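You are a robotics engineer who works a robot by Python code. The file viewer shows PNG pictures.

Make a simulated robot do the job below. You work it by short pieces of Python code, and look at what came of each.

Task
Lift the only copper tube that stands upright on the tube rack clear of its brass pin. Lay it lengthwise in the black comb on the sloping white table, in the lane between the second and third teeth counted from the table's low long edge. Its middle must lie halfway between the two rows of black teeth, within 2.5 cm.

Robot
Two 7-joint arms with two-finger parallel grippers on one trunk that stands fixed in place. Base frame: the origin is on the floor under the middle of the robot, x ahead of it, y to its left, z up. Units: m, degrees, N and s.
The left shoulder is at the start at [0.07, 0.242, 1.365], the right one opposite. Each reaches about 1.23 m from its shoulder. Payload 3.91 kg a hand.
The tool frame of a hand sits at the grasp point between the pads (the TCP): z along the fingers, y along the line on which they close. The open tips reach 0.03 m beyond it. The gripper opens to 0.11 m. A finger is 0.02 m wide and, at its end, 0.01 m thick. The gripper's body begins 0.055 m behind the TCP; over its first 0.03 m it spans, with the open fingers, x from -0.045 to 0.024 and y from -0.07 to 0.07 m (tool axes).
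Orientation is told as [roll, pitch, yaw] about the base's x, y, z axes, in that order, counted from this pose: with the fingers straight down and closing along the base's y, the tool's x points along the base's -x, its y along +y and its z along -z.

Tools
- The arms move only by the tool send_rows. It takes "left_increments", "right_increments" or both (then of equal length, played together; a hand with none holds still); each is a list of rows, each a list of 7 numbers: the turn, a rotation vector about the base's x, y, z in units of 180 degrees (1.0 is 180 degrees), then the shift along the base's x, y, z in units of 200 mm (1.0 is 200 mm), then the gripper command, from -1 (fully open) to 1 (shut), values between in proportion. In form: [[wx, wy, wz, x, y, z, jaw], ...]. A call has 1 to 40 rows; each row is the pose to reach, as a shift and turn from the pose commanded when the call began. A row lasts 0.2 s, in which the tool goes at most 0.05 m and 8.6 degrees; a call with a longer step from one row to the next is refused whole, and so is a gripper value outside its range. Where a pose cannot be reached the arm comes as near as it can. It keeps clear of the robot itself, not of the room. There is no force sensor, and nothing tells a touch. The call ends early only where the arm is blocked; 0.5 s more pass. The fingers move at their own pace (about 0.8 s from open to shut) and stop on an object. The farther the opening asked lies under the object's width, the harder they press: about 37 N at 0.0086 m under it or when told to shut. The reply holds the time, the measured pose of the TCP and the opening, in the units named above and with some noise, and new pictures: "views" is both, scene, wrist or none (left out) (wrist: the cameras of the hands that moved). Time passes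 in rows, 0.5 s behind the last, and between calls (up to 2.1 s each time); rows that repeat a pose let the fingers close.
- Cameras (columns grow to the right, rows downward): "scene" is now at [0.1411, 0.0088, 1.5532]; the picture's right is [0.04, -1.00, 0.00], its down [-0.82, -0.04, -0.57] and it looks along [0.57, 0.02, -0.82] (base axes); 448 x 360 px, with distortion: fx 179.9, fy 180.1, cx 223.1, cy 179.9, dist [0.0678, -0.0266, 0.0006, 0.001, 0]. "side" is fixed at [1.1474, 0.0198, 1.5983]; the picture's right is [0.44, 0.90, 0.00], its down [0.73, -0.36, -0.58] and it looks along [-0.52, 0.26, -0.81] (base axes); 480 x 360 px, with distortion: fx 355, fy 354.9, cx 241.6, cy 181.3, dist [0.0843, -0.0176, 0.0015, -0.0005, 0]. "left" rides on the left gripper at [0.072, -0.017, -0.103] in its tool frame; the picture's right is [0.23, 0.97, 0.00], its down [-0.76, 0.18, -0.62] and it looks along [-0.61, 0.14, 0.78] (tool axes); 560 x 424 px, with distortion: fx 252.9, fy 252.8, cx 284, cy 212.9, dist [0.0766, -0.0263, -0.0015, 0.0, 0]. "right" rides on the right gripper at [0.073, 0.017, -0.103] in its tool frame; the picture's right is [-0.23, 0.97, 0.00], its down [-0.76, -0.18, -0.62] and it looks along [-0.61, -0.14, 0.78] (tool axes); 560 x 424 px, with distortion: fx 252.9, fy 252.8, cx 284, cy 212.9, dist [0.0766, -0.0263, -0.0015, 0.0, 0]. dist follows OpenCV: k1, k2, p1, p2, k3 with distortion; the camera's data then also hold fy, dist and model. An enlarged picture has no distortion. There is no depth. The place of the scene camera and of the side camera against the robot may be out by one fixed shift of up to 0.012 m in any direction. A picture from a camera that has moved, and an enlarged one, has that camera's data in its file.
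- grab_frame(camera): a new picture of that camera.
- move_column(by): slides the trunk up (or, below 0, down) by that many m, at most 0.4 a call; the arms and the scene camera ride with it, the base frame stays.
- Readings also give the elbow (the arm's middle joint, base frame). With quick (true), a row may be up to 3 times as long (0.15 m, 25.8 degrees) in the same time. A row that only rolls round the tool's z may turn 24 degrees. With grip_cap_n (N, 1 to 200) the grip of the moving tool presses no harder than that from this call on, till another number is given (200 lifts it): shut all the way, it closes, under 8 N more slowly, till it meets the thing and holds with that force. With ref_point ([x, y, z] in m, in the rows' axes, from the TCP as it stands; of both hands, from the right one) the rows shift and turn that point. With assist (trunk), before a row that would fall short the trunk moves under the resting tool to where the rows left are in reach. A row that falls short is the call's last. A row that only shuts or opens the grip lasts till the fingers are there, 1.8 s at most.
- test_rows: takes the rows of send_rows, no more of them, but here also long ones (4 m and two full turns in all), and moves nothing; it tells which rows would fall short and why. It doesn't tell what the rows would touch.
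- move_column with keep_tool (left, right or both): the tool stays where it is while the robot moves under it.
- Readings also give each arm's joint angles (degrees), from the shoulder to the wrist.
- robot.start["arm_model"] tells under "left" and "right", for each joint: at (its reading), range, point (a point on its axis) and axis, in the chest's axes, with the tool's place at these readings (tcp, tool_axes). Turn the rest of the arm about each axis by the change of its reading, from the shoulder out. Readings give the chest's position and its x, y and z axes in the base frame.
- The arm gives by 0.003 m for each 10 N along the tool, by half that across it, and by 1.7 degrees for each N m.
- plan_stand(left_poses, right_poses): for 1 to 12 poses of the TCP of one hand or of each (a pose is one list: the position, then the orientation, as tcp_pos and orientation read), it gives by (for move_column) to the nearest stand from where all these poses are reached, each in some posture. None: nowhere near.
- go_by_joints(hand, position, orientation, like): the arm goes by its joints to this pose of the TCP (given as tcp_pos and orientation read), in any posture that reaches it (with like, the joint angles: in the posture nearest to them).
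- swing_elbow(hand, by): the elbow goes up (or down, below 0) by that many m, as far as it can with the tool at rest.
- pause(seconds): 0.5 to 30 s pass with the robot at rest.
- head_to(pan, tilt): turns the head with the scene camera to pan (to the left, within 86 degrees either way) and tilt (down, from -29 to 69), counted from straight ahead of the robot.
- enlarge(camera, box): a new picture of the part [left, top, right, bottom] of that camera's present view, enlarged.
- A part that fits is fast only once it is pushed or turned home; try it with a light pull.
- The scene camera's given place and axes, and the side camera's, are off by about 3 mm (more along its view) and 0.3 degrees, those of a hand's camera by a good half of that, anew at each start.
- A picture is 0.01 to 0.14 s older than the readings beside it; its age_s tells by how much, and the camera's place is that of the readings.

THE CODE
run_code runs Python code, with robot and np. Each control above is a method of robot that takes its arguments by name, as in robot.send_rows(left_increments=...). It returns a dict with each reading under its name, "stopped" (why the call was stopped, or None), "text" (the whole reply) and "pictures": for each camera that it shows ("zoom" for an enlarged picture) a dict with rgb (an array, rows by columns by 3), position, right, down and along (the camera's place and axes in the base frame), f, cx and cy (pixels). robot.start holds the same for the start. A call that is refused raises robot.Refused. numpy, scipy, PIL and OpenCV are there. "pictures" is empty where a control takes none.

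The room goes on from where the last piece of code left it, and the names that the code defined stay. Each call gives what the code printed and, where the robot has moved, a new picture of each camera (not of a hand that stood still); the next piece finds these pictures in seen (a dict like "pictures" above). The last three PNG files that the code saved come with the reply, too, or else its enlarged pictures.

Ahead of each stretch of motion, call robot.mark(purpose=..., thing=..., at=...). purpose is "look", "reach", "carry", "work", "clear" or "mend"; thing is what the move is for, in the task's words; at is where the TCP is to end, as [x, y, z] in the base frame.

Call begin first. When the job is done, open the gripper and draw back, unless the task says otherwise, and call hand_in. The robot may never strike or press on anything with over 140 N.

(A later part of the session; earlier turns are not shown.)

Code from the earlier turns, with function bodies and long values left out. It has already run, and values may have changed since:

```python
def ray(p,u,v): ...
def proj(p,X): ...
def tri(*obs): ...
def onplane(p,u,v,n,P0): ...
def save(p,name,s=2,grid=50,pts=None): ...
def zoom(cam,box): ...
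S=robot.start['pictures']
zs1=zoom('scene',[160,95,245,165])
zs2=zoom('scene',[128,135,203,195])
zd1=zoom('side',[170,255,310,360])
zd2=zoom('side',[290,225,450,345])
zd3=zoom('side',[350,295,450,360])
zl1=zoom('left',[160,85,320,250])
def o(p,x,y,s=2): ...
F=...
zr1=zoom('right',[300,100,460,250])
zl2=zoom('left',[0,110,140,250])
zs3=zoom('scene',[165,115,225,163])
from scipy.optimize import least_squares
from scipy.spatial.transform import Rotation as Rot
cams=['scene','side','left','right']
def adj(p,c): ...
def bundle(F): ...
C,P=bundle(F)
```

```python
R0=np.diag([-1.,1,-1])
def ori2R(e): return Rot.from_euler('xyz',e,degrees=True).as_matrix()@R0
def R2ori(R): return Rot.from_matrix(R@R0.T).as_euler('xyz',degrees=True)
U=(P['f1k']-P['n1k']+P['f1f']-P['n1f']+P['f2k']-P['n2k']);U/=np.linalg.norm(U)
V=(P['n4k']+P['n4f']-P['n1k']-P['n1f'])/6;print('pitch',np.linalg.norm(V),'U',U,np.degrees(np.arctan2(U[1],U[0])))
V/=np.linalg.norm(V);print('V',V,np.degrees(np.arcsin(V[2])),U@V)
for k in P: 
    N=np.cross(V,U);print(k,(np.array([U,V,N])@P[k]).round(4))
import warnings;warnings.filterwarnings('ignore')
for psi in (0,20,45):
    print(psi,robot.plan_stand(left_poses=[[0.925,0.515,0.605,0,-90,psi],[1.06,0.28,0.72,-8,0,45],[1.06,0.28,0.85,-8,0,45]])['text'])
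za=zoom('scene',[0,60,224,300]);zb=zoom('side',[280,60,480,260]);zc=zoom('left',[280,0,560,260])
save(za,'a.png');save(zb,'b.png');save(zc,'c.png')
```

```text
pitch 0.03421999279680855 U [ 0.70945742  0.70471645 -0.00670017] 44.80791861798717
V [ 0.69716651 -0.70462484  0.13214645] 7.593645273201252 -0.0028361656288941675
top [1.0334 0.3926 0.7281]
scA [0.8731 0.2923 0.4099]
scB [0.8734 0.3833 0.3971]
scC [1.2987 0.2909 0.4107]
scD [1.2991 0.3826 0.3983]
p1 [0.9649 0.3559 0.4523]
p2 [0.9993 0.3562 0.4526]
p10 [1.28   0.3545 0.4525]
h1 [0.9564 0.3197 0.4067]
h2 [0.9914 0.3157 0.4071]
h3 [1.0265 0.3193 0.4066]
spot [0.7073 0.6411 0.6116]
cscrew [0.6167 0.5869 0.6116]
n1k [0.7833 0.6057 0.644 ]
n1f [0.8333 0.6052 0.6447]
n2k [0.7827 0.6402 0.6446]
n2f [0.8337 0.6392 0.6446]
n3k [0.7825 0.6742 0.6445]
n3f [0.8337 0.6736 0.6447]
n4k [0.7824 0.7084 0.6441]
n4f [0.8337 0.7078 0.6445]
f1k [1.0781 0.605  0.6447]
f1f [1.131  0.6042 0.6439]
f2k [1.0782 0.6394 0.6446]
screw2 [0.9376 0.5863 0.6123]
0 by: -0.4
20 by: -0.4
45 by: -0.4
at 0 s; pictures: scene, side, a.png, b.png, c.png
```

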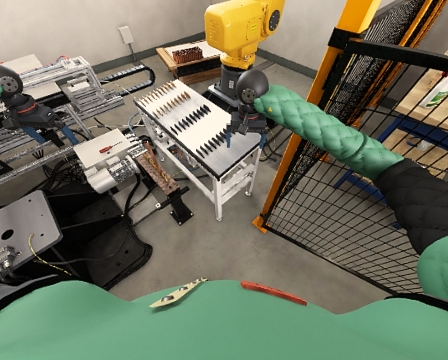

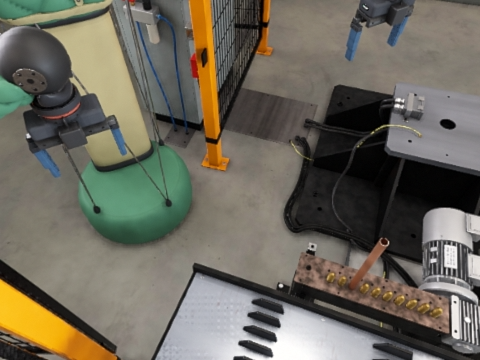

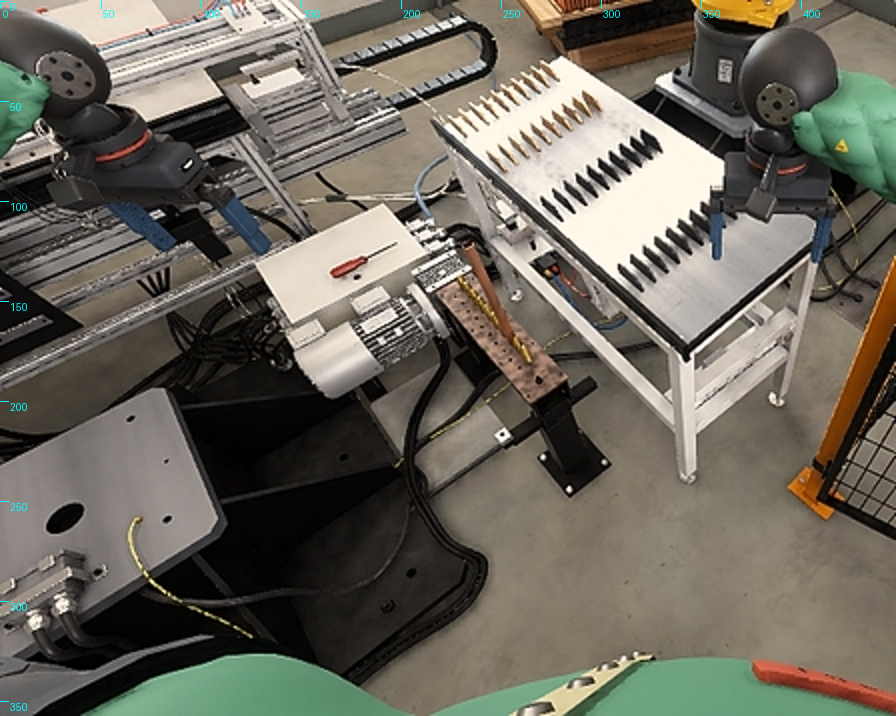

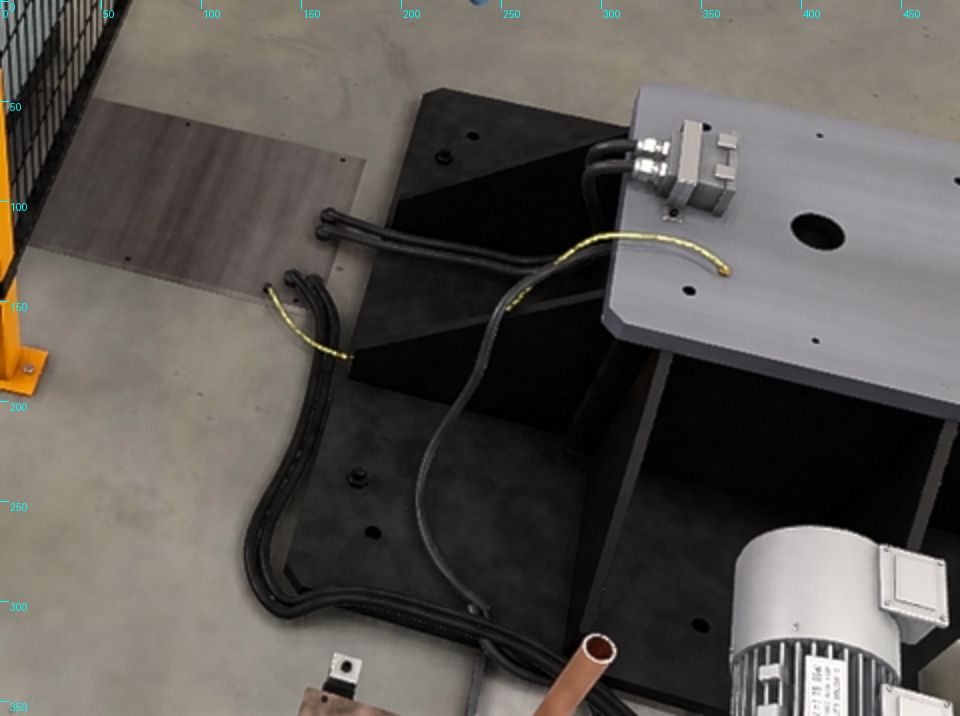

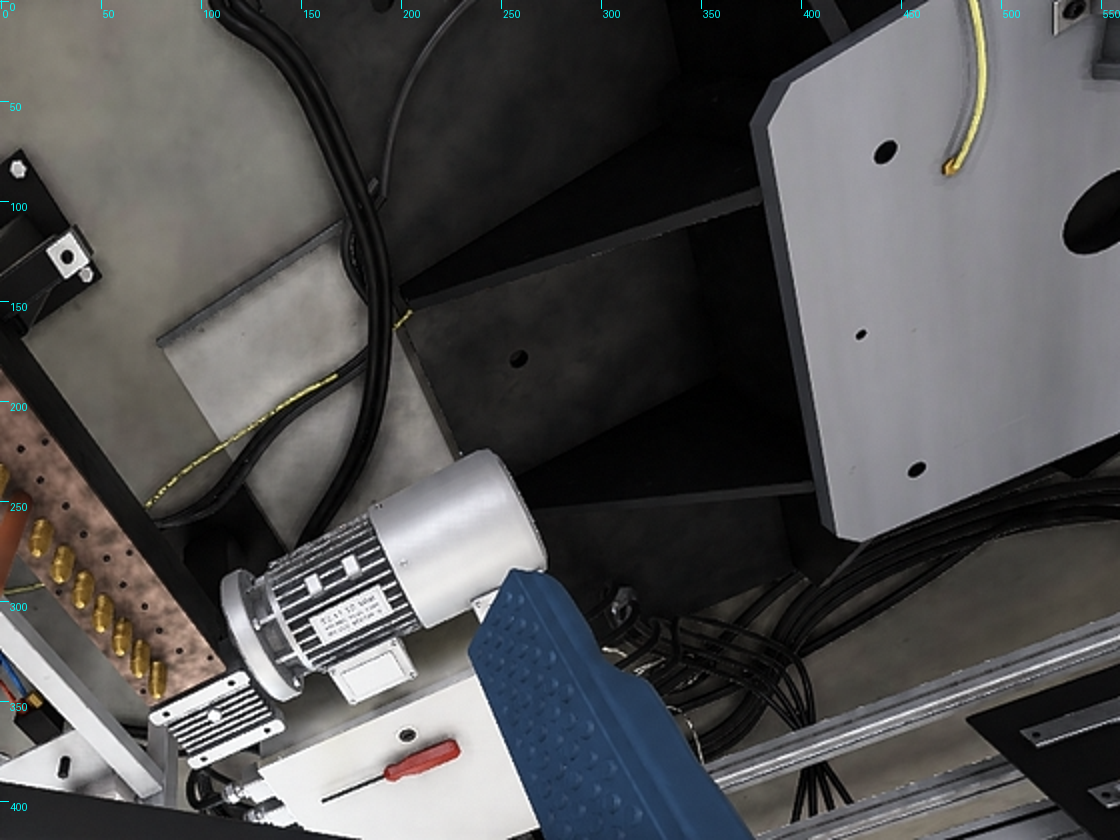

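```python
A=lambda p,n: adj(p,C[n])
print('ped hole',tri(o(A(za,'scene'),167,519),o(A(zb,'side'),689,291),o(A(zc,'left'),885,152)))
print('ped corner',tri(o(A(za,'scene'),218,522),o(A(zb,'side'),612,312),o(A(zc,'left'),772,110)))
print('motor',tri(o(A(zb,'side'),795,627),o(A(zc,'left'),404,563)))
print('post foot',onplane(A(za,'scene'),*o(za,815,490)[1:],[0,0,1],[0,0,0]))
print('fence foot 2',onplane(A(S['scene'],'scene'),400,290,[0,0,1],[0,0,0]),onplane(A(S['scene'],'scene'),440,305,[0,0,1],[0,0,0]))
print('table corner',onplane(A(za,'scene'),*o(za,686,352)[1:],[0,0,1],[0,0,0.70]),onplane(A(za,'scene'),*o(za,822,240)[1:],[0,0,1],[0,0,0.75]))
AM=robot.start['arm_model']
def fk(side,q,chest,cax=np.eye(3)):
    m=AM[side];R=np.eye(3);t=np.zeros(3);pts=[]
    for i in range(7):
        p=np.array(m['point'][i]);a=np.array(m['axis'][i]);a=a/np.linalg.norm(a)
        pts.append(R@p+t)
        Ri=Rot.from_rotvec(a*np.radians(q[i]-m['at'][i])).as_matrix()
        t=R@(p-Ri@p)+t;R=R@Ri
    tcp=R@np.array(m['tcp'])+t;Rt=R@np.array(m['tool_axes']).T
    W=np.array(cax).T
    return W@tcp+chest,W@Rt,np.array([W@p+chest for p in pts])
ch=np.array(robot.start['chest position']);cax=np.array(robot.start['chest axes'])
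q0=np.array(robot.start['left_joint angles'])
print(fk('left',q0,ch,cax))
def ik(side,p,R,q,chest):
    lo,hi=np.array(AM[side]['range']).T
    qs=np.clip(q,lo+1.1,hi-1.1)
    def res(x):
        t,Rt,_=fk(side,x,chest,cax)
        return np.r_[(t-p)*1000,Rot.from_matrix(Rt@R.T).as_rotvec()*300,(x-qs)*0.02]
    s=least_squares(res,qs,bounds=(lo+1,hi-1))
    return s.x,np.linalg.norm(s.fun[:6])
from scipy.spatial.transform import Slerp
def simpath(way,dz,q=q0,n=8):
    c=ch+[0,0,dz]
    for (p0,Ra),(p1,Rb) in zip(way[:-1],way[1:]):
        sl=Slerp([0,1],Rot.from_matrix([Ra,Rb]));em=0
        for s in np.linspace(0,1,n+1)[1:]:
            q,e=ik('left',(1-s)*np.array(p0)+s*np.array(p1),sl(s).as_matrix(),q,c);em=max(em,e)
        pts=fk('left',q,c,cax)[2]
        print(np.round(p1,3),q.round(0),'err',round(em,1),'elbow',pts[3].round(2),'wrist',pts[5].round(2))
for dz in(-0.35,-0.4):
  for psi in(10,30):
    print(dz,psi)
    f=np.array([np.cos(np.radians(psi)),np.sin(np.radians(psi)),0]);g=np.array([.945,.522,.605])-0.02*f
    Rg=ori2R([0,-90,psi]);Rp=ori2R([-7.6,0,44.8])
    simpath([([.608,.625,1.105+dz],R0),(g-0.1*f,Rg),(g,Rg),(g+[0,0,.1],Rg),([1.0,.35,.88],Rp),([1.07,.27,.73],Rp)],dz)
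```

```text
ped hole (array([0.49292071, 1.19775497, 0.36256905]), [0.0007, 0.0011, 0.0017])
ped corner (array([0.48756435, 1.07332494, 0.37737906]), [0.0025, 0.0012, 0.0022])
motor (array([0.92876683, 0.92053902, 0.42840714]), [0.0002, 0.0002])
post foot [ 0.76709462 -0.29161108  0.        ]
fence foot 2 [ 0.32042679 -1.23592992  0.        ] [ 0.23738794 -1.47176397  0.        ]
table corner [0.74803686 0.07119566 0.7       ] [ 1.01071834 -0.19795259  0.75      ]
(array([0.59844954, 0.62127413, 1.11337667]), array([[-9.99997683e-01,  1.35462344e-04,  4.63899071e-03],
       [ 1.45933416e-04,  1.00002053e+00,  1.37860255e-03],
       [-4.64282564e-03,  1.47055973e-03, -1.00001746e+00]]), array([[0.06895244, 0.15562966, 1.3653322 ],
       [0.06892008, 0.24223068, 1.36533776],
       [0.07377209, 0.4034568 , 1.34711896],
       [0.12231868, 0.77808417, 1.30317854],
       [0.28400961, 0.75099703, 1.30032114],
       [0.59756227, 0.62105727, 1.30339885],
       [0.59782437, 0.62113057, 1.24839235]]))
-0.35 10
[0.827 0.501 0.605] [  5.  25.   1.  98. -21. -18.  45.] err 0.0 elbow [0.14 0.47 0.53] wrist [0.64 0.47 0.61]
[0.925 0.519 0.605] [ 16.  25.  -2.  84. -20. -14.  45.] err 0.0 elbow [0.24 0.47 0.55] wrist [0.74 0.49 0.6 ]
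[0.925 0.519 0.705] [ 19.  32.  -7.  92. -13. -24.  44.] err 0.0 elbow [0.25 0.52 0.59] wrist [0.74 0.49 0.7 ]
[1.   0.35 0.88] [  66.   23.  -26.   64.   43. -114.   59.] err 0.0 elbow [0.54 0.44 0.84] wrist [0.98 0.37 1.07]
[1.07 0.27 0.73] [ 66.  14. -30.  45.  39. -98.  56.] err 0.0 elbow [0.56 0.36 0.83] wrist [1.05 0.29 0.92]
-0.35 30
[0.841 0.462 0.605] [ 14.  36. -25.  97. -48. -54.  84.] err 0.0 elbow [0.21 0.55 0.59] wrist [0.68 0.37 0.61]
[0.928 0.512 0.605] [ 23.  35. -25.  84. -48. -47.  86.] err 0.0 elbow [0.28 0.54 0.61] wrist [0.76 0.42 0.61]
[0.928 0.512 0.705] [ 26.  38. -25.  91. -37. -51.  76.] err 0.0 elbow [0.29 0.56 0.64] wrist [0.76 0.42 0.7 ]
[1.   0.35 0.88] [  66.   23.  -26.   64.   43. -114.   59.] err 0.0 elbow [0.54 0.44 0.84] wrist [0.98 0.37 1.07]
[1.07 0.27 0.73] [ 66.  14. -30.  45.  39. -98.  56.] err 0.0 elbow [0.56 0.36 0.83] wrist [1.05 0.29 0.92]
-0.4 10
[0.827 0.501 0.605] [  6.  30.  -1. 102. -18. -23.  47.] err 0.0 elbow [0.15 0.51 0.5 ] wrist [0.64 0.47 0.6 ]
[0.925 0.519 0.605] [ 17.  29.  -6.  88. -18. -19.  47.] err 0.0 elbow [0.24 0.5  0.52] wrist [0.74 0.49 0.6 ]
[0.925 0.519 0.705] [ 21.  36.  -9.  95. -10. -28.  45.] err 0.0 elbow [0.26 0.55 0.57] wrist [0.74 0.49 0.7 ]
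[1.   0.35 0.88] [  71.   26.  -32.   63.   51. -114.   62.] err 0.0 elbow [0.55 0.46 0.84] wrist [0.98 0.37 1.07]
[1.07 0.27 0.73] [ 70.  17. -37.  46.  46. -99.  59.] err 0.0 elbow [0.57 0.37 0.81] wrist [1.05 0.29 0.92]
-0.4 30
[0.841 0.462 0.605] [ 16.  39. -25. 101. -43. -57.  80.] err 0.0 elbow [0.22 0.57 0.56] wrist [0.68 0.37 0.61]
[0.928 0.512 0.605] [ 24.  37. -25.  88. -42. -49.  82.] err 0.0 elbow [0.28 0.55 0.58] wrist [0.76 0.42 0.61]
[0.928 0.512 0.705] [ 28.  40. -25.  94. -32. -54.  72.] err 0.0 elbow [0.3  0.58 0.61] wrist [0.76 0.42 0.7 ]
[1.   0.35 0.88] [  71.   26.  -32.   63.   51. -114.   62.] err 0.0 elbow [0.55 0.46 0.84] wrist [0.98 0.37 1.07]
[1.07 0.27 0.73] [ 70.  17. -37.  46.  46. -99.  59.] err 0.0 elbow [0.57 0.37 0.81] wrist [1.05 0.29 0.92]
at 0 s; pictures: none, as the robot has not moved
```

```python
for pose in ([0.925,0.519,0.605,0,-90,15],[0.83,0.49,0.605,0,-90,15],[1.06,0.27,0.725,-7.6,0,44.8],[1.06,0.27,0.80,-7.6,0,44.8],[1.04,0.25,0.725,-7.6,0,44.8],[1.04,0.25,0.80,-7.6,0,44.8],[1.0,0.25,0.85,-7.6,-15,44.8]):
    print(pose,robot.plan_stand(left_poses=[pose])['text'])
for dz in(-0.2,-0.25,-0.3):
  for psi in(15,):
    print(dz,psi)
    f=np.array([np.cos(np.radians(psi)),np.sin(np.radians(psi)),0]);g=np.array([.945,.522,.605])-0.02*f
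    Rg=ori2R([0,-90,psi]);Rp=ori2R([-7.6,0,44.8])
    simpath([([.608,.625,1.105+dz],R0),(g-0.1*f,Rg),(g,Rg),(g+[0,0,.1],Rg),([1.06,.27,.80],Rp),([1.06,.27,.725],Rp)],dz)
print(ori2R([-7.6,0,44.8]),ori2R([7.6,0,44.8]),np.cross(V,U))
print((P['n2k']+P['n3k']+P['n2f']+P['n3f'])/4+U*0.1475)
```

```text
[0.925, 0.519, 0.605, 0, -90, 15] by: -0.4
[0.83, 0.49, 0.605, 0, -90, 15] by: -0.2
[1.06, 0.27, 0.725, -7.6, 0, 44.8] by: -0.4
[1.06, 0.27, 0.8, -7.6, 0, 44.8] by: -0.3
[1.04, 0.25, 0.725, -7.6, 0, 44.8] by: -0.4
[1.04, 0.25, 0.8, -7.6, 0, 44.8] by: -0.3
[1.0, 0.25, 0.85, -7.6, -15, 44.8] by: -0.3
-0.2 15
[0.829 0.491 0.605] [  5.  20.  -3.  83. -79. -15. 100.] err 0.0 elbow [0.15 0.43 0.66] wrist [0.65 0.44 0.61]
[0.926 0.517 0.605] [ 17.  22.  -8.  68. -92. -15. 116.] err 0.0 elbow [0.25 0.44 0.69] wrist [0.74 0.47 0.61]
[0.926 0.517 0.705] [ 17.  30. -14.  80. -54. -22.  86.] err 0.0 elbow [0.24 0.5  0.72] wrist [0.74 0.47 0.7 ]
[1.06 0.27 0.8 ] [ 60.  12. -24.  45.  31. -94.  53.] err 0.0 elbow [0.55 0.34 0.93] wrist [1.04 0.29 0.99]
[1.06  0.27  0.725] [ 59.  10. -24.  38.  31. -88.  51.] err 0.0 elbow [0.54 0.33 0.92] wrist [1.04 0.29 0.91]
-0.25 15
[0.829 0.491 0.605] [  5.  12.   9.  89. -37.  -8.  48.] err 0.0 elbow [0.15 0.36 0.59] wrist [0.65 0.44 0.61]
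[0.926 0.517 0.605] [ 17.  12.  10.  74. -39.  -4.  47.] err 0.0 elbow [0.25 0.36 0.62] wrist [0.74 0.47 0.6 ]
[0.926 0.517 0.705] [ 16.  21.   0.  85. -29. -17.  48.] err 0.0 elbow [0.25 0.44 0.64] wrist [0.74 0.47 0.7 ]
[1.06 0.27 0.8 ] [  60.    4.   -4.   47.   11. -102.   46.] err 0.0 elbow [0.55 0.28 0.88] wrist [1.04 0.29 0.99]
[1.06  0.27  0.725] [ 58.   4.  -4.  43.  11. -95.  45.] err 0.0 elbow [0.54 0.28 0.86] wrist [1.04 0.29 0.91]
-0.3 15
[0.829 0.491 0.605] [  5.  18.   3.  94. -37. -16.  54.] err 0.0 elbow [0.15 0.42 0.56] wrist [0.65 0.44 0.61]
[0.926 0.517 0.605] [ 16.  18.   2.  80. -38. -12.  54.] err 0.0 elbow [0.25 0.41 0.58] wrist [0.74 0.47 0.6 ]
[0.926 0.517 0.705] [ 18.  27.  -5.  89. -27. -23.  52.] err 0.0 elbow [0.25 0.48 0.62] wrist [0.74 0.47 0.7 ]
[1.06 0.27 0.8 ] [  62.    6.   -8.   49.   16. -105.   48.] err 0.0 elbow [0.56 0.3  0.85] wrist [1.04 0.29 0.99]
[1.06  0.27  0.725] [ 59.   6.  -8.  46.  16. -99.  48.] err 0.0 elbow [0.55 0.3  0.82] wrist [1.04 0.29 0.91]
[[-7.09570737e-01 -6.98444379e-01  9.31923771e-02]
 [-7.04634210e-01  7.03337541e-01 -9.38452642e-02]
 [-6.93889390e-18 -1.32256390e-01 -9.91215540e-01]] [[-7.09570737e-01 -6.98444379e-01 -9.31923771e-02]
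 [-7.04634210e-01  7.03337541e-01  9.38452642e-02]
 [ 6.93889390e-18  1.32256390e-01 -9.91215540e-01]] [-0.08840468  0.09842341  0.99120603]
[1.0818537  0.27379995 0.71958785]
at 0 s; pictures: scene, side
```

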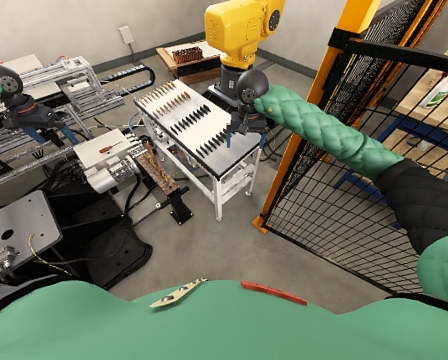

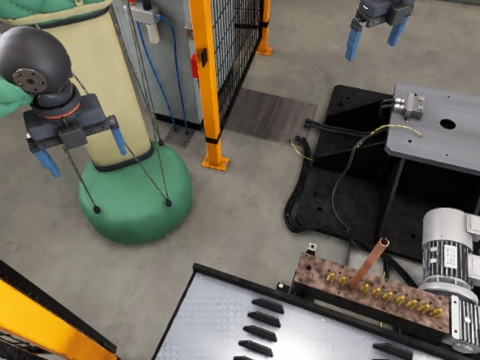

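```python
robot.mark(purpose='reach',thing='copper tube',at=[0.608,0.625,0.705])
r=robot.move_column(by=-0.4)
print(r['text'])
```

```text
time: 5.4
left_tcp_pos: [0.608, 0.624, 0.7056]
left_orientation: [-0.1, 0.2, 0.0]
left_opening: 0.1101
left_joint angles: [15.3, 82.6, -17.0, 110.3, 82.6, -90.9, 22.3]
left_elbow: [0.124, 0.7761, 0.8986]
right_tcp_pos: [0.6388, -0.045, 0.6889]
right_orientation: [-0.1, 0.1, 0.0]
right_opening: 0.11
right_joint angles: [54.8, 30.3, -58.8, 117.9, -113.2, 112.7, -105.6]
right_elbow: [0.4742, -0.4889, 0.7039]
trunk travel left (down, up): [-0.41, 0.53]
chest position: [0.0063, 0.0032, 0.9662]
chest axes: [[1.0, 0.0, -0.0074], [0.0, 1.0, -0.0033], [0.0074, 0.0033, 1.0]]
head pan, tilt: [2.5, 54.6]
at 5 s; pictures: scene, right, left, side
```

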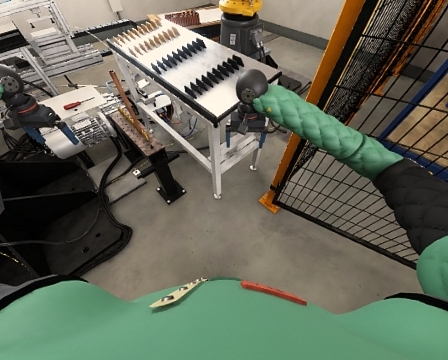

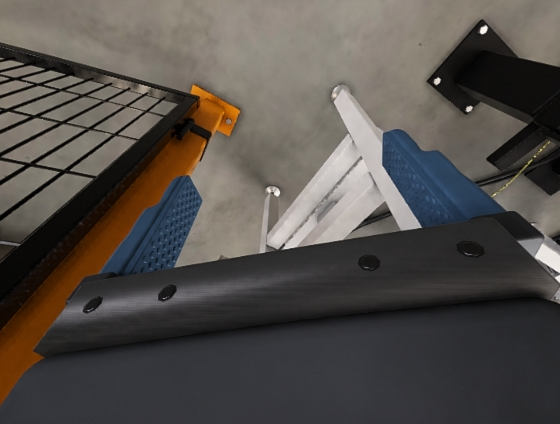

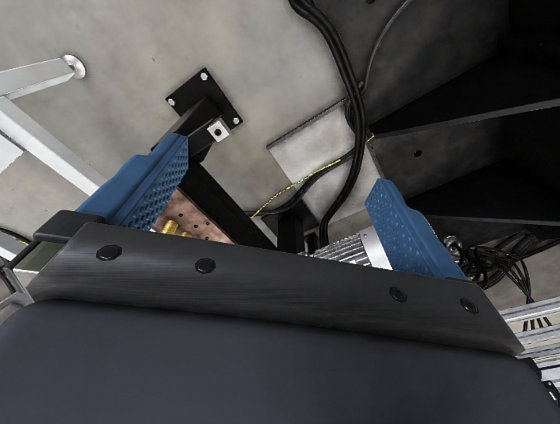

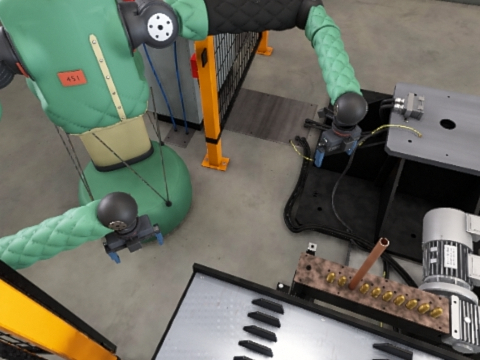

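```python
cmd={'p':np.array([0.608,0.6245,0.7055]),'R':ori2R([-0.1,0.15,0])}
def jaw(w): return float(np.clip(1-2*w/0.11,-1,1))
def torows(poses,c=None):
    c=c or cmd
    return [[*(Rot.from_matrix(R@c['R'].T).as_rotvec()/np.pi).tolist(),*((np.array(p)-c['p'])/0.2).tolist(),float(j)] for p,R,j in poses]
def steps(poses,c=None):
    c=c or cmd;pp,RR=c['p'],c['R'];a=b=0
    for p,R,j in poses:
        a=max(a,np.linalg.norm(p-pp));b=max(b,np.degrees(Rot.from_matrix(R@RR.T).magnitude()));pp,RR=p,R
    return round(a,4),round(b,2)
def ease(n,ramp=0.25):
    t=(np.arange(n)+.5)/n;v=np.minimum(1,np.minimum(t,1-t)/ramp);return np.cumsum(v)/v.sum()
def bez(pts,s):
    pts=[np.array(p,float) for p in pts]
    while len(pts)>1: pts=[(1-s)*a+s*b for a,b in zip(pts[:-1],pts[1:])]
    return pts[0]
def slerp(Ra,Rb,s): return Slerp([0,1],Rot.from_matrix([Ra,Rb]))(float(np.clip(s,0,1))).as_matrix()
def send(poses,**kw):
    r=robot.send_rows(left_increments=torows(poses),**kw)
    if not r['stopped']: cmd['p'],cmd['R']=np.array(poses[-1][0]),poses[-1][1]
    print('stopped',r['stopped']);print(r['text']);return r
psi=15
fdir=np.array([np.cos(np.radians(psi)),np.sin(np.radians(psi)),0])
tube=np.array([0.9452,0.522,0.603])
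Rg=ori2R([0,-90,psi]);g=tube-0.020*fdir;pre=g-0.07*fdir
app=[(bez([cmd['p'],[0.70,0.50,0.62],pre-0.06*fdir,pre],s),slerp(cmd['R'],Rg,s),-1+(jaw(0.065)+1)*s) for s in ease(16)]
print(steps(app))
print(robot.test_rows(left_increments=torows(app))['text'])
Rp=ori2R([-7.6,0,44.8]);Nn=-Rp[:,2];place=np.array([1.076,0.268,0.718])
up=g+[0,0,0.08];hov=place+0.075*Nn
car=[(bez([up,up+[0,0,0.13],hov+[-0.06,0.06,0.04],hov],s),slerp(Rg,Rp,s),1) for s in ease(18)]
print(steps(car,{'p':up,'R':Rg}))
allp=app[1::2]+[(g,Rg,0),(up,Rg,1)]+car+[(place,Rp,1)]
print(robot.test_rows(left_increments=torows(allp))['text'])
for p,R,j in car:
    c=p+0.02*R[:,2];e1=c+0.164*R[:,0];e2=c-0.164*R[:,0]
    vv=lambda x:(round(0.7047*x[0]-0.7095*x[1],3),round(x[2],3))
    print(p.round(3),vv(e1),vv(e2),vv(p+0.09*R[:,0]-0.11*R[:,2]))
```

```text
(np.float64(0.0345), np.float64(7.59))
every row is in reach
(np.float64(0.0278), np.float64(6.8))
every row is in reach
[0.926 0.517 0.686] (np.float64(0.295), np.float64(0.522)) (np.float64(0.296), np.float64(0.85)) (np.float64(0.231), np.float64(0.598))
[0.926 0.516 0.695] (np.float64(0.295), np.float64(0.531)) (np.float64(0.298), np.float64(0.858)) (np.float64(0.232), np.float64(0.611))
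[0.927 0.514 0.71 ] (np.float64(0.295), np.float64(0.545)) (np.float64(0.302), np.float64(0.871)) (np.float64(0.234), np.float64(0.633))
[0.93  0.508 0.729] (np.float64(0.298), np.float64(0.564)) (np.float64(0.31), np.float64(0.885)) (np.float64(0.241), np.float64(0.662))
[0.935 0.497 0.749] (np.float64(0.307), np.float64(0.588)) (np.float64(0.324), np.float64(0.899)) (np.float64(0.255), np.float64(0.698))
[0.943 0.481 0.767] (np.float64(0.321), np.float64(0.61)) (np.float64(0.342), np.float64(0.907)) (np.float64(0.273), np.float64(0.731))
[0.952 0.462 0.781] (np.float64(0.339), np.float64(0.632)) (np.float64(0.363), np.float64(0.911)) (np.float64(0.295), np.float64(0.761))
[0.963 0.441 0.793] (np.float64(0.36), np.float64(0.653)) (np.float64(0.385), np.float64(0.909)) (np.float64(0.32), np.float64(0.789))
[0.975 0.418 0.801] (np.float64(0.383), np.float64(0.672)) (np.float64(0.41), np.float64(0.903)) (np.float64(0.348), np.float64(0.814))
[0.988 0.395 0.807] (np.float64(0.409), np.float64(0.691)) (np.float64(0.435), np.float64(0.893)) (np.float64(0.377), np.float64(0.836))
[1.002 0.371 0.81 ] (np.float64(0.436), np.float64(0.708)) (np.float64(0.46), np.float64(0.879)) (np.float64(0.408), np.float64(0.855))
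[1.016 0.347 0.811] (np.float64(0.464), np.float64(0.724)) (np.float64(0.485), np.float64(0.862)) (np.float64(0.439), np.float64(0.871))
[1.03  0.325 0.809] (np.float64(0.491), np.float64(0.739)) (np.float64(0.508), np.float64(0.842)) (np.float64(0.469), np.float64(0.883))
[1.044 0.304 0.805] (np.float64(0.518), np.float64(0.752)) (np.float64(0.53), np.float64(0.819)) (np.float64(0.498), np.float64(0.893))
[1.055 0.29  0.8  ] (np.float64(0.537), np.float64(0.762)) (np.float64(0.544), np.float64(0.799)) (np.float64(0.519), np.float64(0.898))
[1.063 0.281 0.796] (np.float64(0.551), np.float64(0.768)) (np.float64(0.554), np.float64(0.785)) (np.float64(0.533), np.float64(0.9))
[1.068 0.277 0.793] (np.float64(0.558), np.float64(0.771)) (np.float64(0.559), np.float64(0.776)) (np.float64(0.541), np.float64(0.901))
[1.069 0.275 0.792] (np.float64(0.561), np.float64(0.773)) (np.float64(0.561), np.float64(0.773)) (np.float64(0.544), np.float64(0.901))
at 5 s; pictures: scene, side
```

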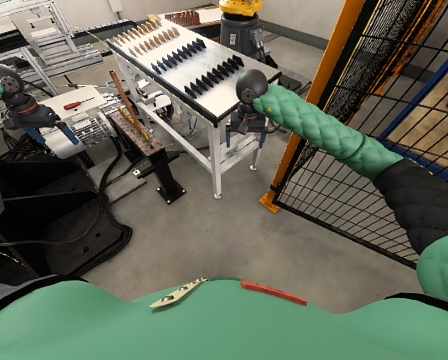

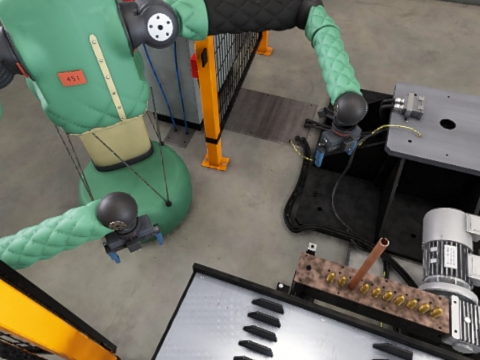

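```python
robot.mark(purpose='reach',thing='copper tube',at=g.round(3).tolist())
r=send(app)
print(pre)
```

```text
stopped None
time: 9.7
left_tcp_pos: [0.856, 0.4985, 0.6042]
left_orientation: [94.6, -89.9, -79.2]
left_opening: 0.0649
left_joint angles: [9.7, 33.0, -7.9, 100.2, -31.6, -30.5, 62.9]
left_elbow: [0.1851, 0.533, 0.5241]
right_tcp_pos: [0.6394, -0.0452, 0.6884]
right_orientation: [-0.1, 0.1, 0.0]
right_opening: 0.11
right_joint angles: [55.0, 30.1, -58.8, 117.9, -113.1, 112.8, -105.5]
right_elbow: [0.476, -0.4893, 0.7041]
left joints allow a turn about the tool's z of: [290.0, -180.0]
trunk travel left (down, up): [-0.41, 0.53]
chest position: [0.0072, 0.0015, 0.9653]
chest axes: [[1.0, 0.0, -0.008], [0.0, 1.0, -0.0015], [0.008, 0.0015, 1.0]]
head pan, tilt: [2.5, 54.6]
[0.85826668 0.49870629 0.603     ]
at 10 s; pictures: scene, left, side
```

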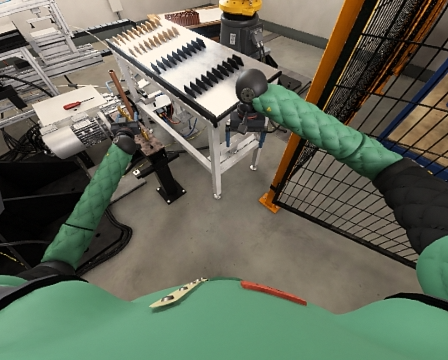

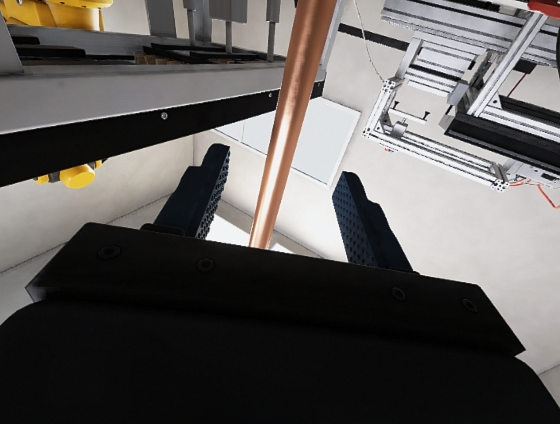

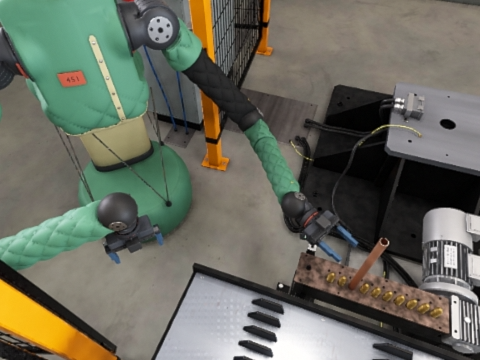

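```python
zl=zoom('left',[180,0,420,260]);zd=zoom('side',[280,190,420,300])
side=np.array([-fdir[1],fdir[0],0])
pts=np.array([[0.9452,0.522,z]+s*0.011*side for z in np.arange(0.52,0.77,0.02) for s in(-1,1)])
save(zl,'a.png',pts=pts)
tp=np.array(r['left_tcp_pos']);Rt=ori2R(r['left_orientation'])
tips=np.array([tp+Rt@[x,y,0.03] for x in(-.01,.01) for y in(-.0325,.0325)])
save(A(zd,'side'),'b.png',pts=np.r_[tips,[P['top']]])
save(zl,'c.png',pts=tips)
```

```text
at 10 s; pictures: a.png, b.png, c.png
```

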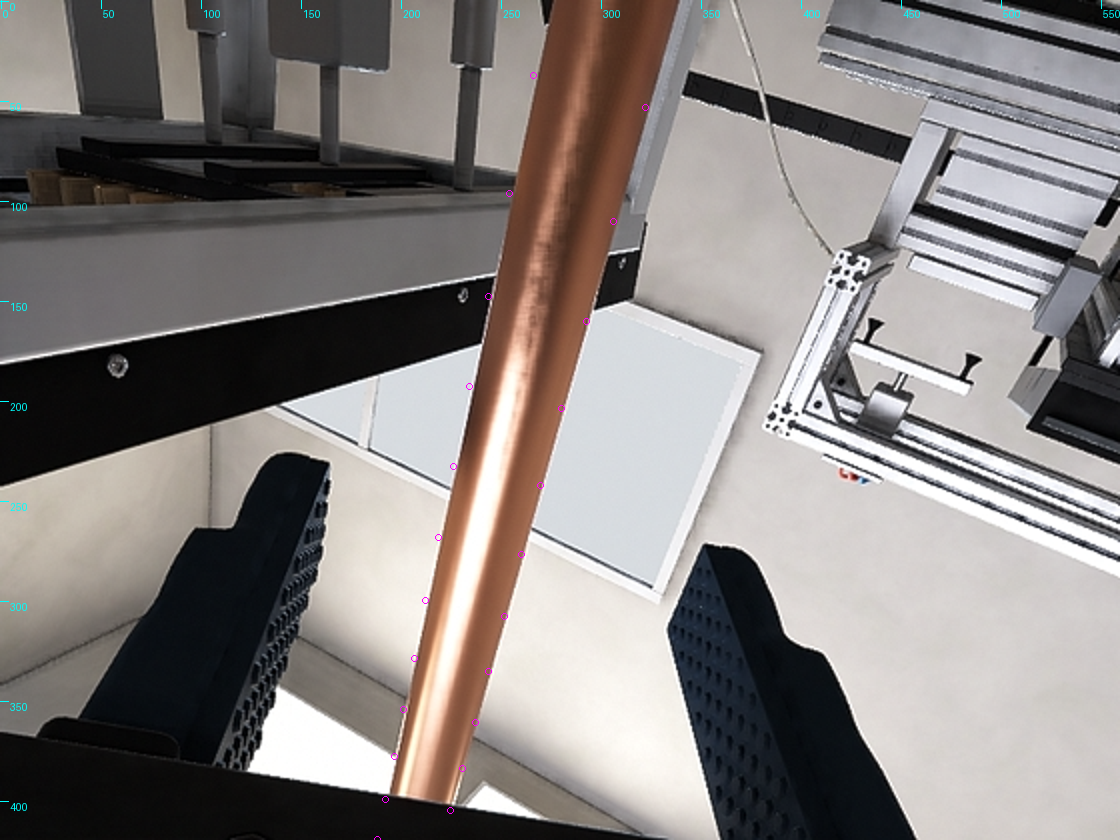

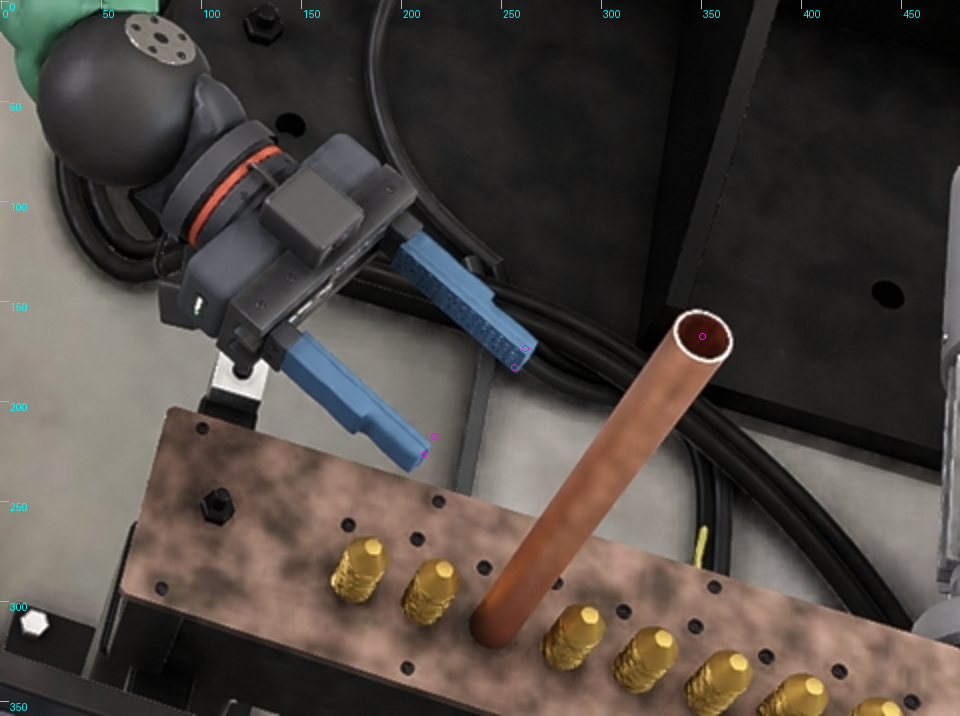

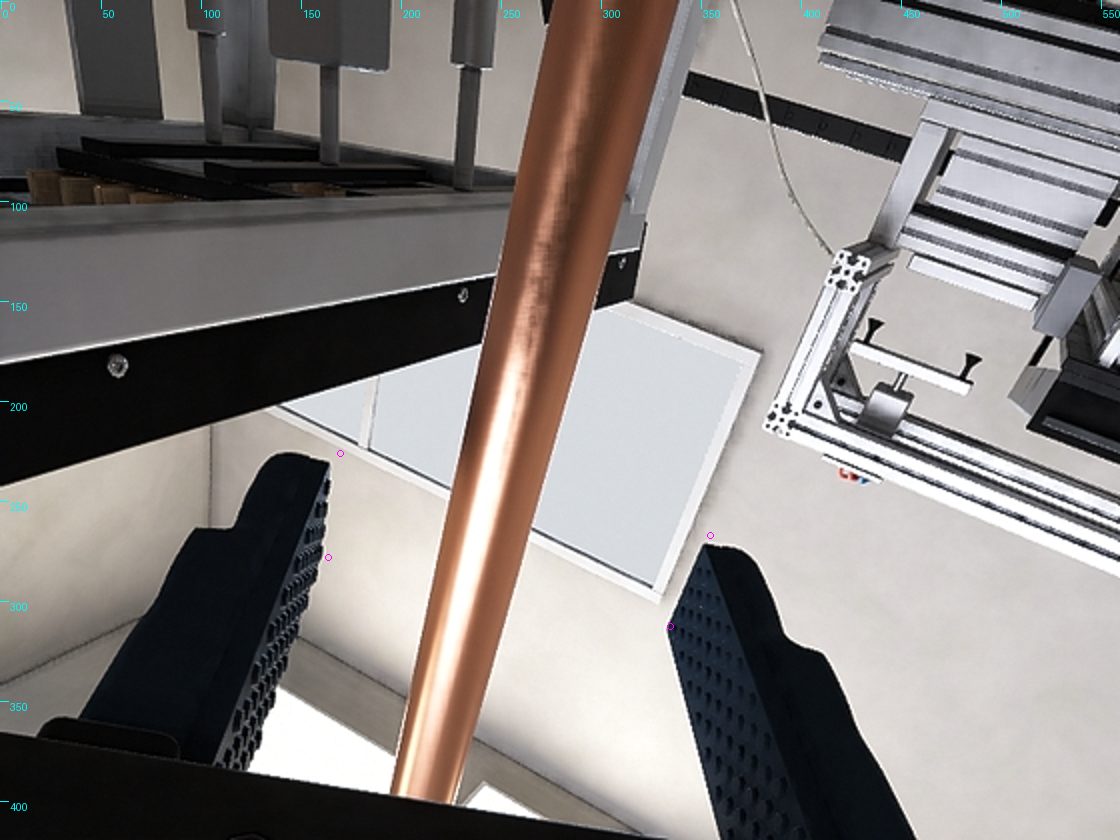

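```python
zdA=A(zd,'side')
rim=np.array([onplane(zdA,*o(zd,x,y)[1:],[0,0,1],[0,0,0.767]) for x,y in[(673,331),(733,341),(699,309),(707,363)]])
print('dia',np.linalg.norm(rim[0]-rim[1]),np.linalg.norm(rim[2]-rim[3]))
g=tube-0.0195*fdir+0.0005*side
robot.mark(purpose='reach',thing='copper tube',at=g.round(3).tolist())
p0=cmd['p'].copy()
poses=[(p0+(g-p0)*s,Rg,jaw(0.065-0.02*s)) for s in ease(6)]+[(g,Rg,1.0)]
r=send(poses)
```

```text
dia 0.022713800461753742 0.02314697221104382
stopped None
time: 12.0
left_tcp_pos: [0.9251, 0.5161, 0.6057]
left_orientation: [-21.1, -89.7, 36.5]
left_opening: 0.0214
left_joint angles: [17.7, 32.2, -10.4, 90.6, -30.5, -27.3, 62.5]
left_elbow: [0.2443, 0.526, 0.5367]
right_tcp_pos: [0.6394, -0.0452, 0.6883]
right_orientation: [-0.1, 0.1, 0.0]
right_opening: 0.11
right_joint angles: [55.0, 30.1, -58.8, 117.9, -113.1, 112.9, -105.4]
right_elbow: [0.4771, -0.4857, 0.702]
left joints allow a turn about the tool's z of: [300.0, -200.0]
trunk travel left (down, up): [-0.41, 0.53]
chest position: [0.0082, -0.0001, 0.9644]
chest axes: [[1.0, 0.0, -0.0088], [0.0, 1.0, -0.0017], [0.0088, 0.0017, 1.0]]
head pan, tilt: [2.5, 54.6]
at 12 s; pictures: scene, left, side
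```

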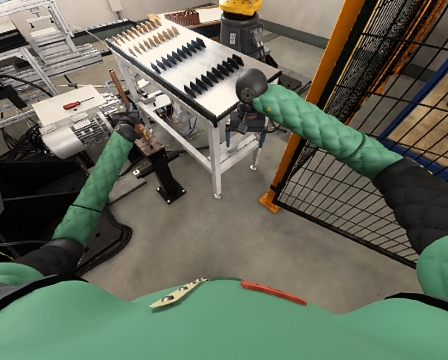

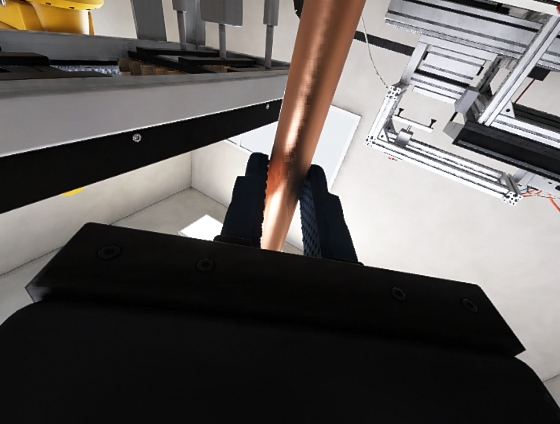

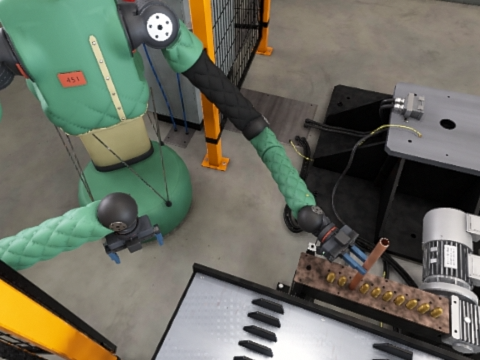

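```python
zl_g=zoom('left',[200,0,400,260]);zd=zoom('side',[315,215,415,295])
tp=np.array(r['left_tcp_pos']);Rt=ori2R(r['left_orientation']);tp_g,Rt_g=tp,Rt
print('tube in tool',Rt.T@(np.array([0.9452,0.522,0.603])-tp))
tips=np.array([tp+Rt@[x,y,0.03] for x in(-.01,.01) for y in(-.011,.011)])
save(zl_g,'a.png',pts=np.r_[pts,tips]);save(A(zd,'side'),'b.png',pts=np.r_[tips,[P['top']]])
```

```text
tube in tool [0.00259699 0.00035548 0.02095804]
at 12 s; pictures: a.png, b.png
```

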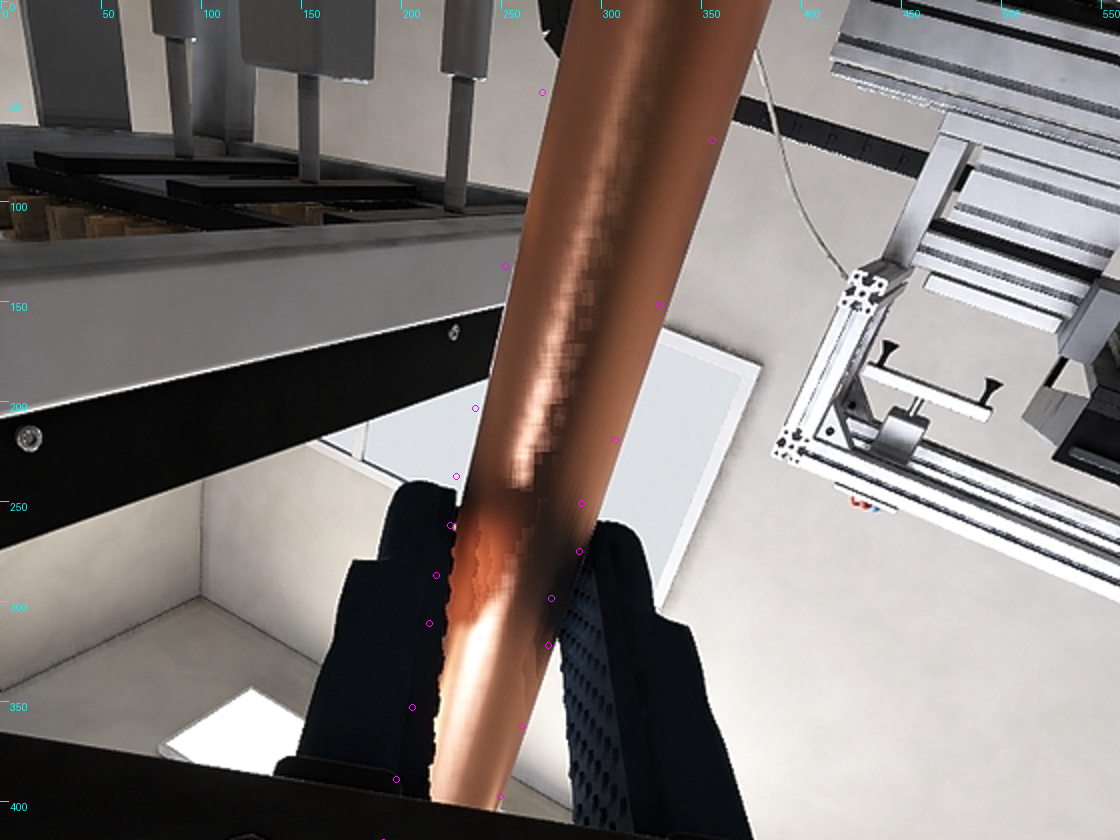

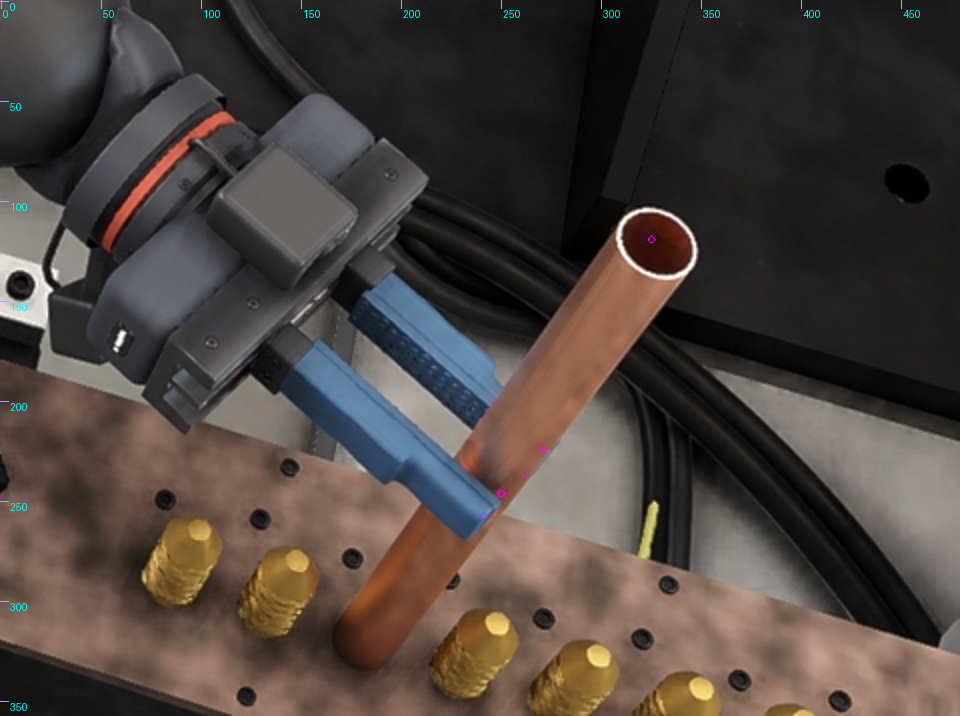

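```python
up=g+[0,0,0.09]
robot.mark(purpose='carry',thing='copper tube',at=up.round(3).tolist())
r=send([(g+(up-g)*s,Rg,1.0) for s in ease(8,0.35)])
zd=zoom('side',[320,200,440,310]);zs=zoom('scene',[85,35,175,150])
save(zd,'a.png');save(zs,'b.png')
```

```text
stopped None
time: 14.0
left_tcp_pos: [0.9239, 0.5176, 0.6941]
left_orientation: [118.3, -89.8, -103.6]
left_opening: 0.0214
left_joint angles: [21.5, 38.4, -13.7, 96.4, -20.9, -34.2, 58.7]
left_elbow: [0.2609, 0.572, 0.5775]
right_tcp_pos: [0.6394, -0.0452, 0.6883]
right_orientation: [-0.1, 0.1, 0.0]
right_opening: 0.11
right_joint angles: [55.0, 30.2, -58.8, 118.0, -113.0, 112.9, -105.4]
right_elbow: [0.4771, -0.4857, 0.702]
left joints allow a turn about the tool's z of: [290.0, -190.0]
trunk travel left (down, up): [-0.41, 0.53]
chest position: [0.0082, 0.0002, 0.9641]
chest axes: [[1.0, 0.0, -0.0089], [0.0, 1.0, -0.0019], [0.0089, 0.0019, 1.0]]
head pan, tilt: [2.5, 54.6]
at 14 s; pictures: scene, left, side, a.png, b.png
```

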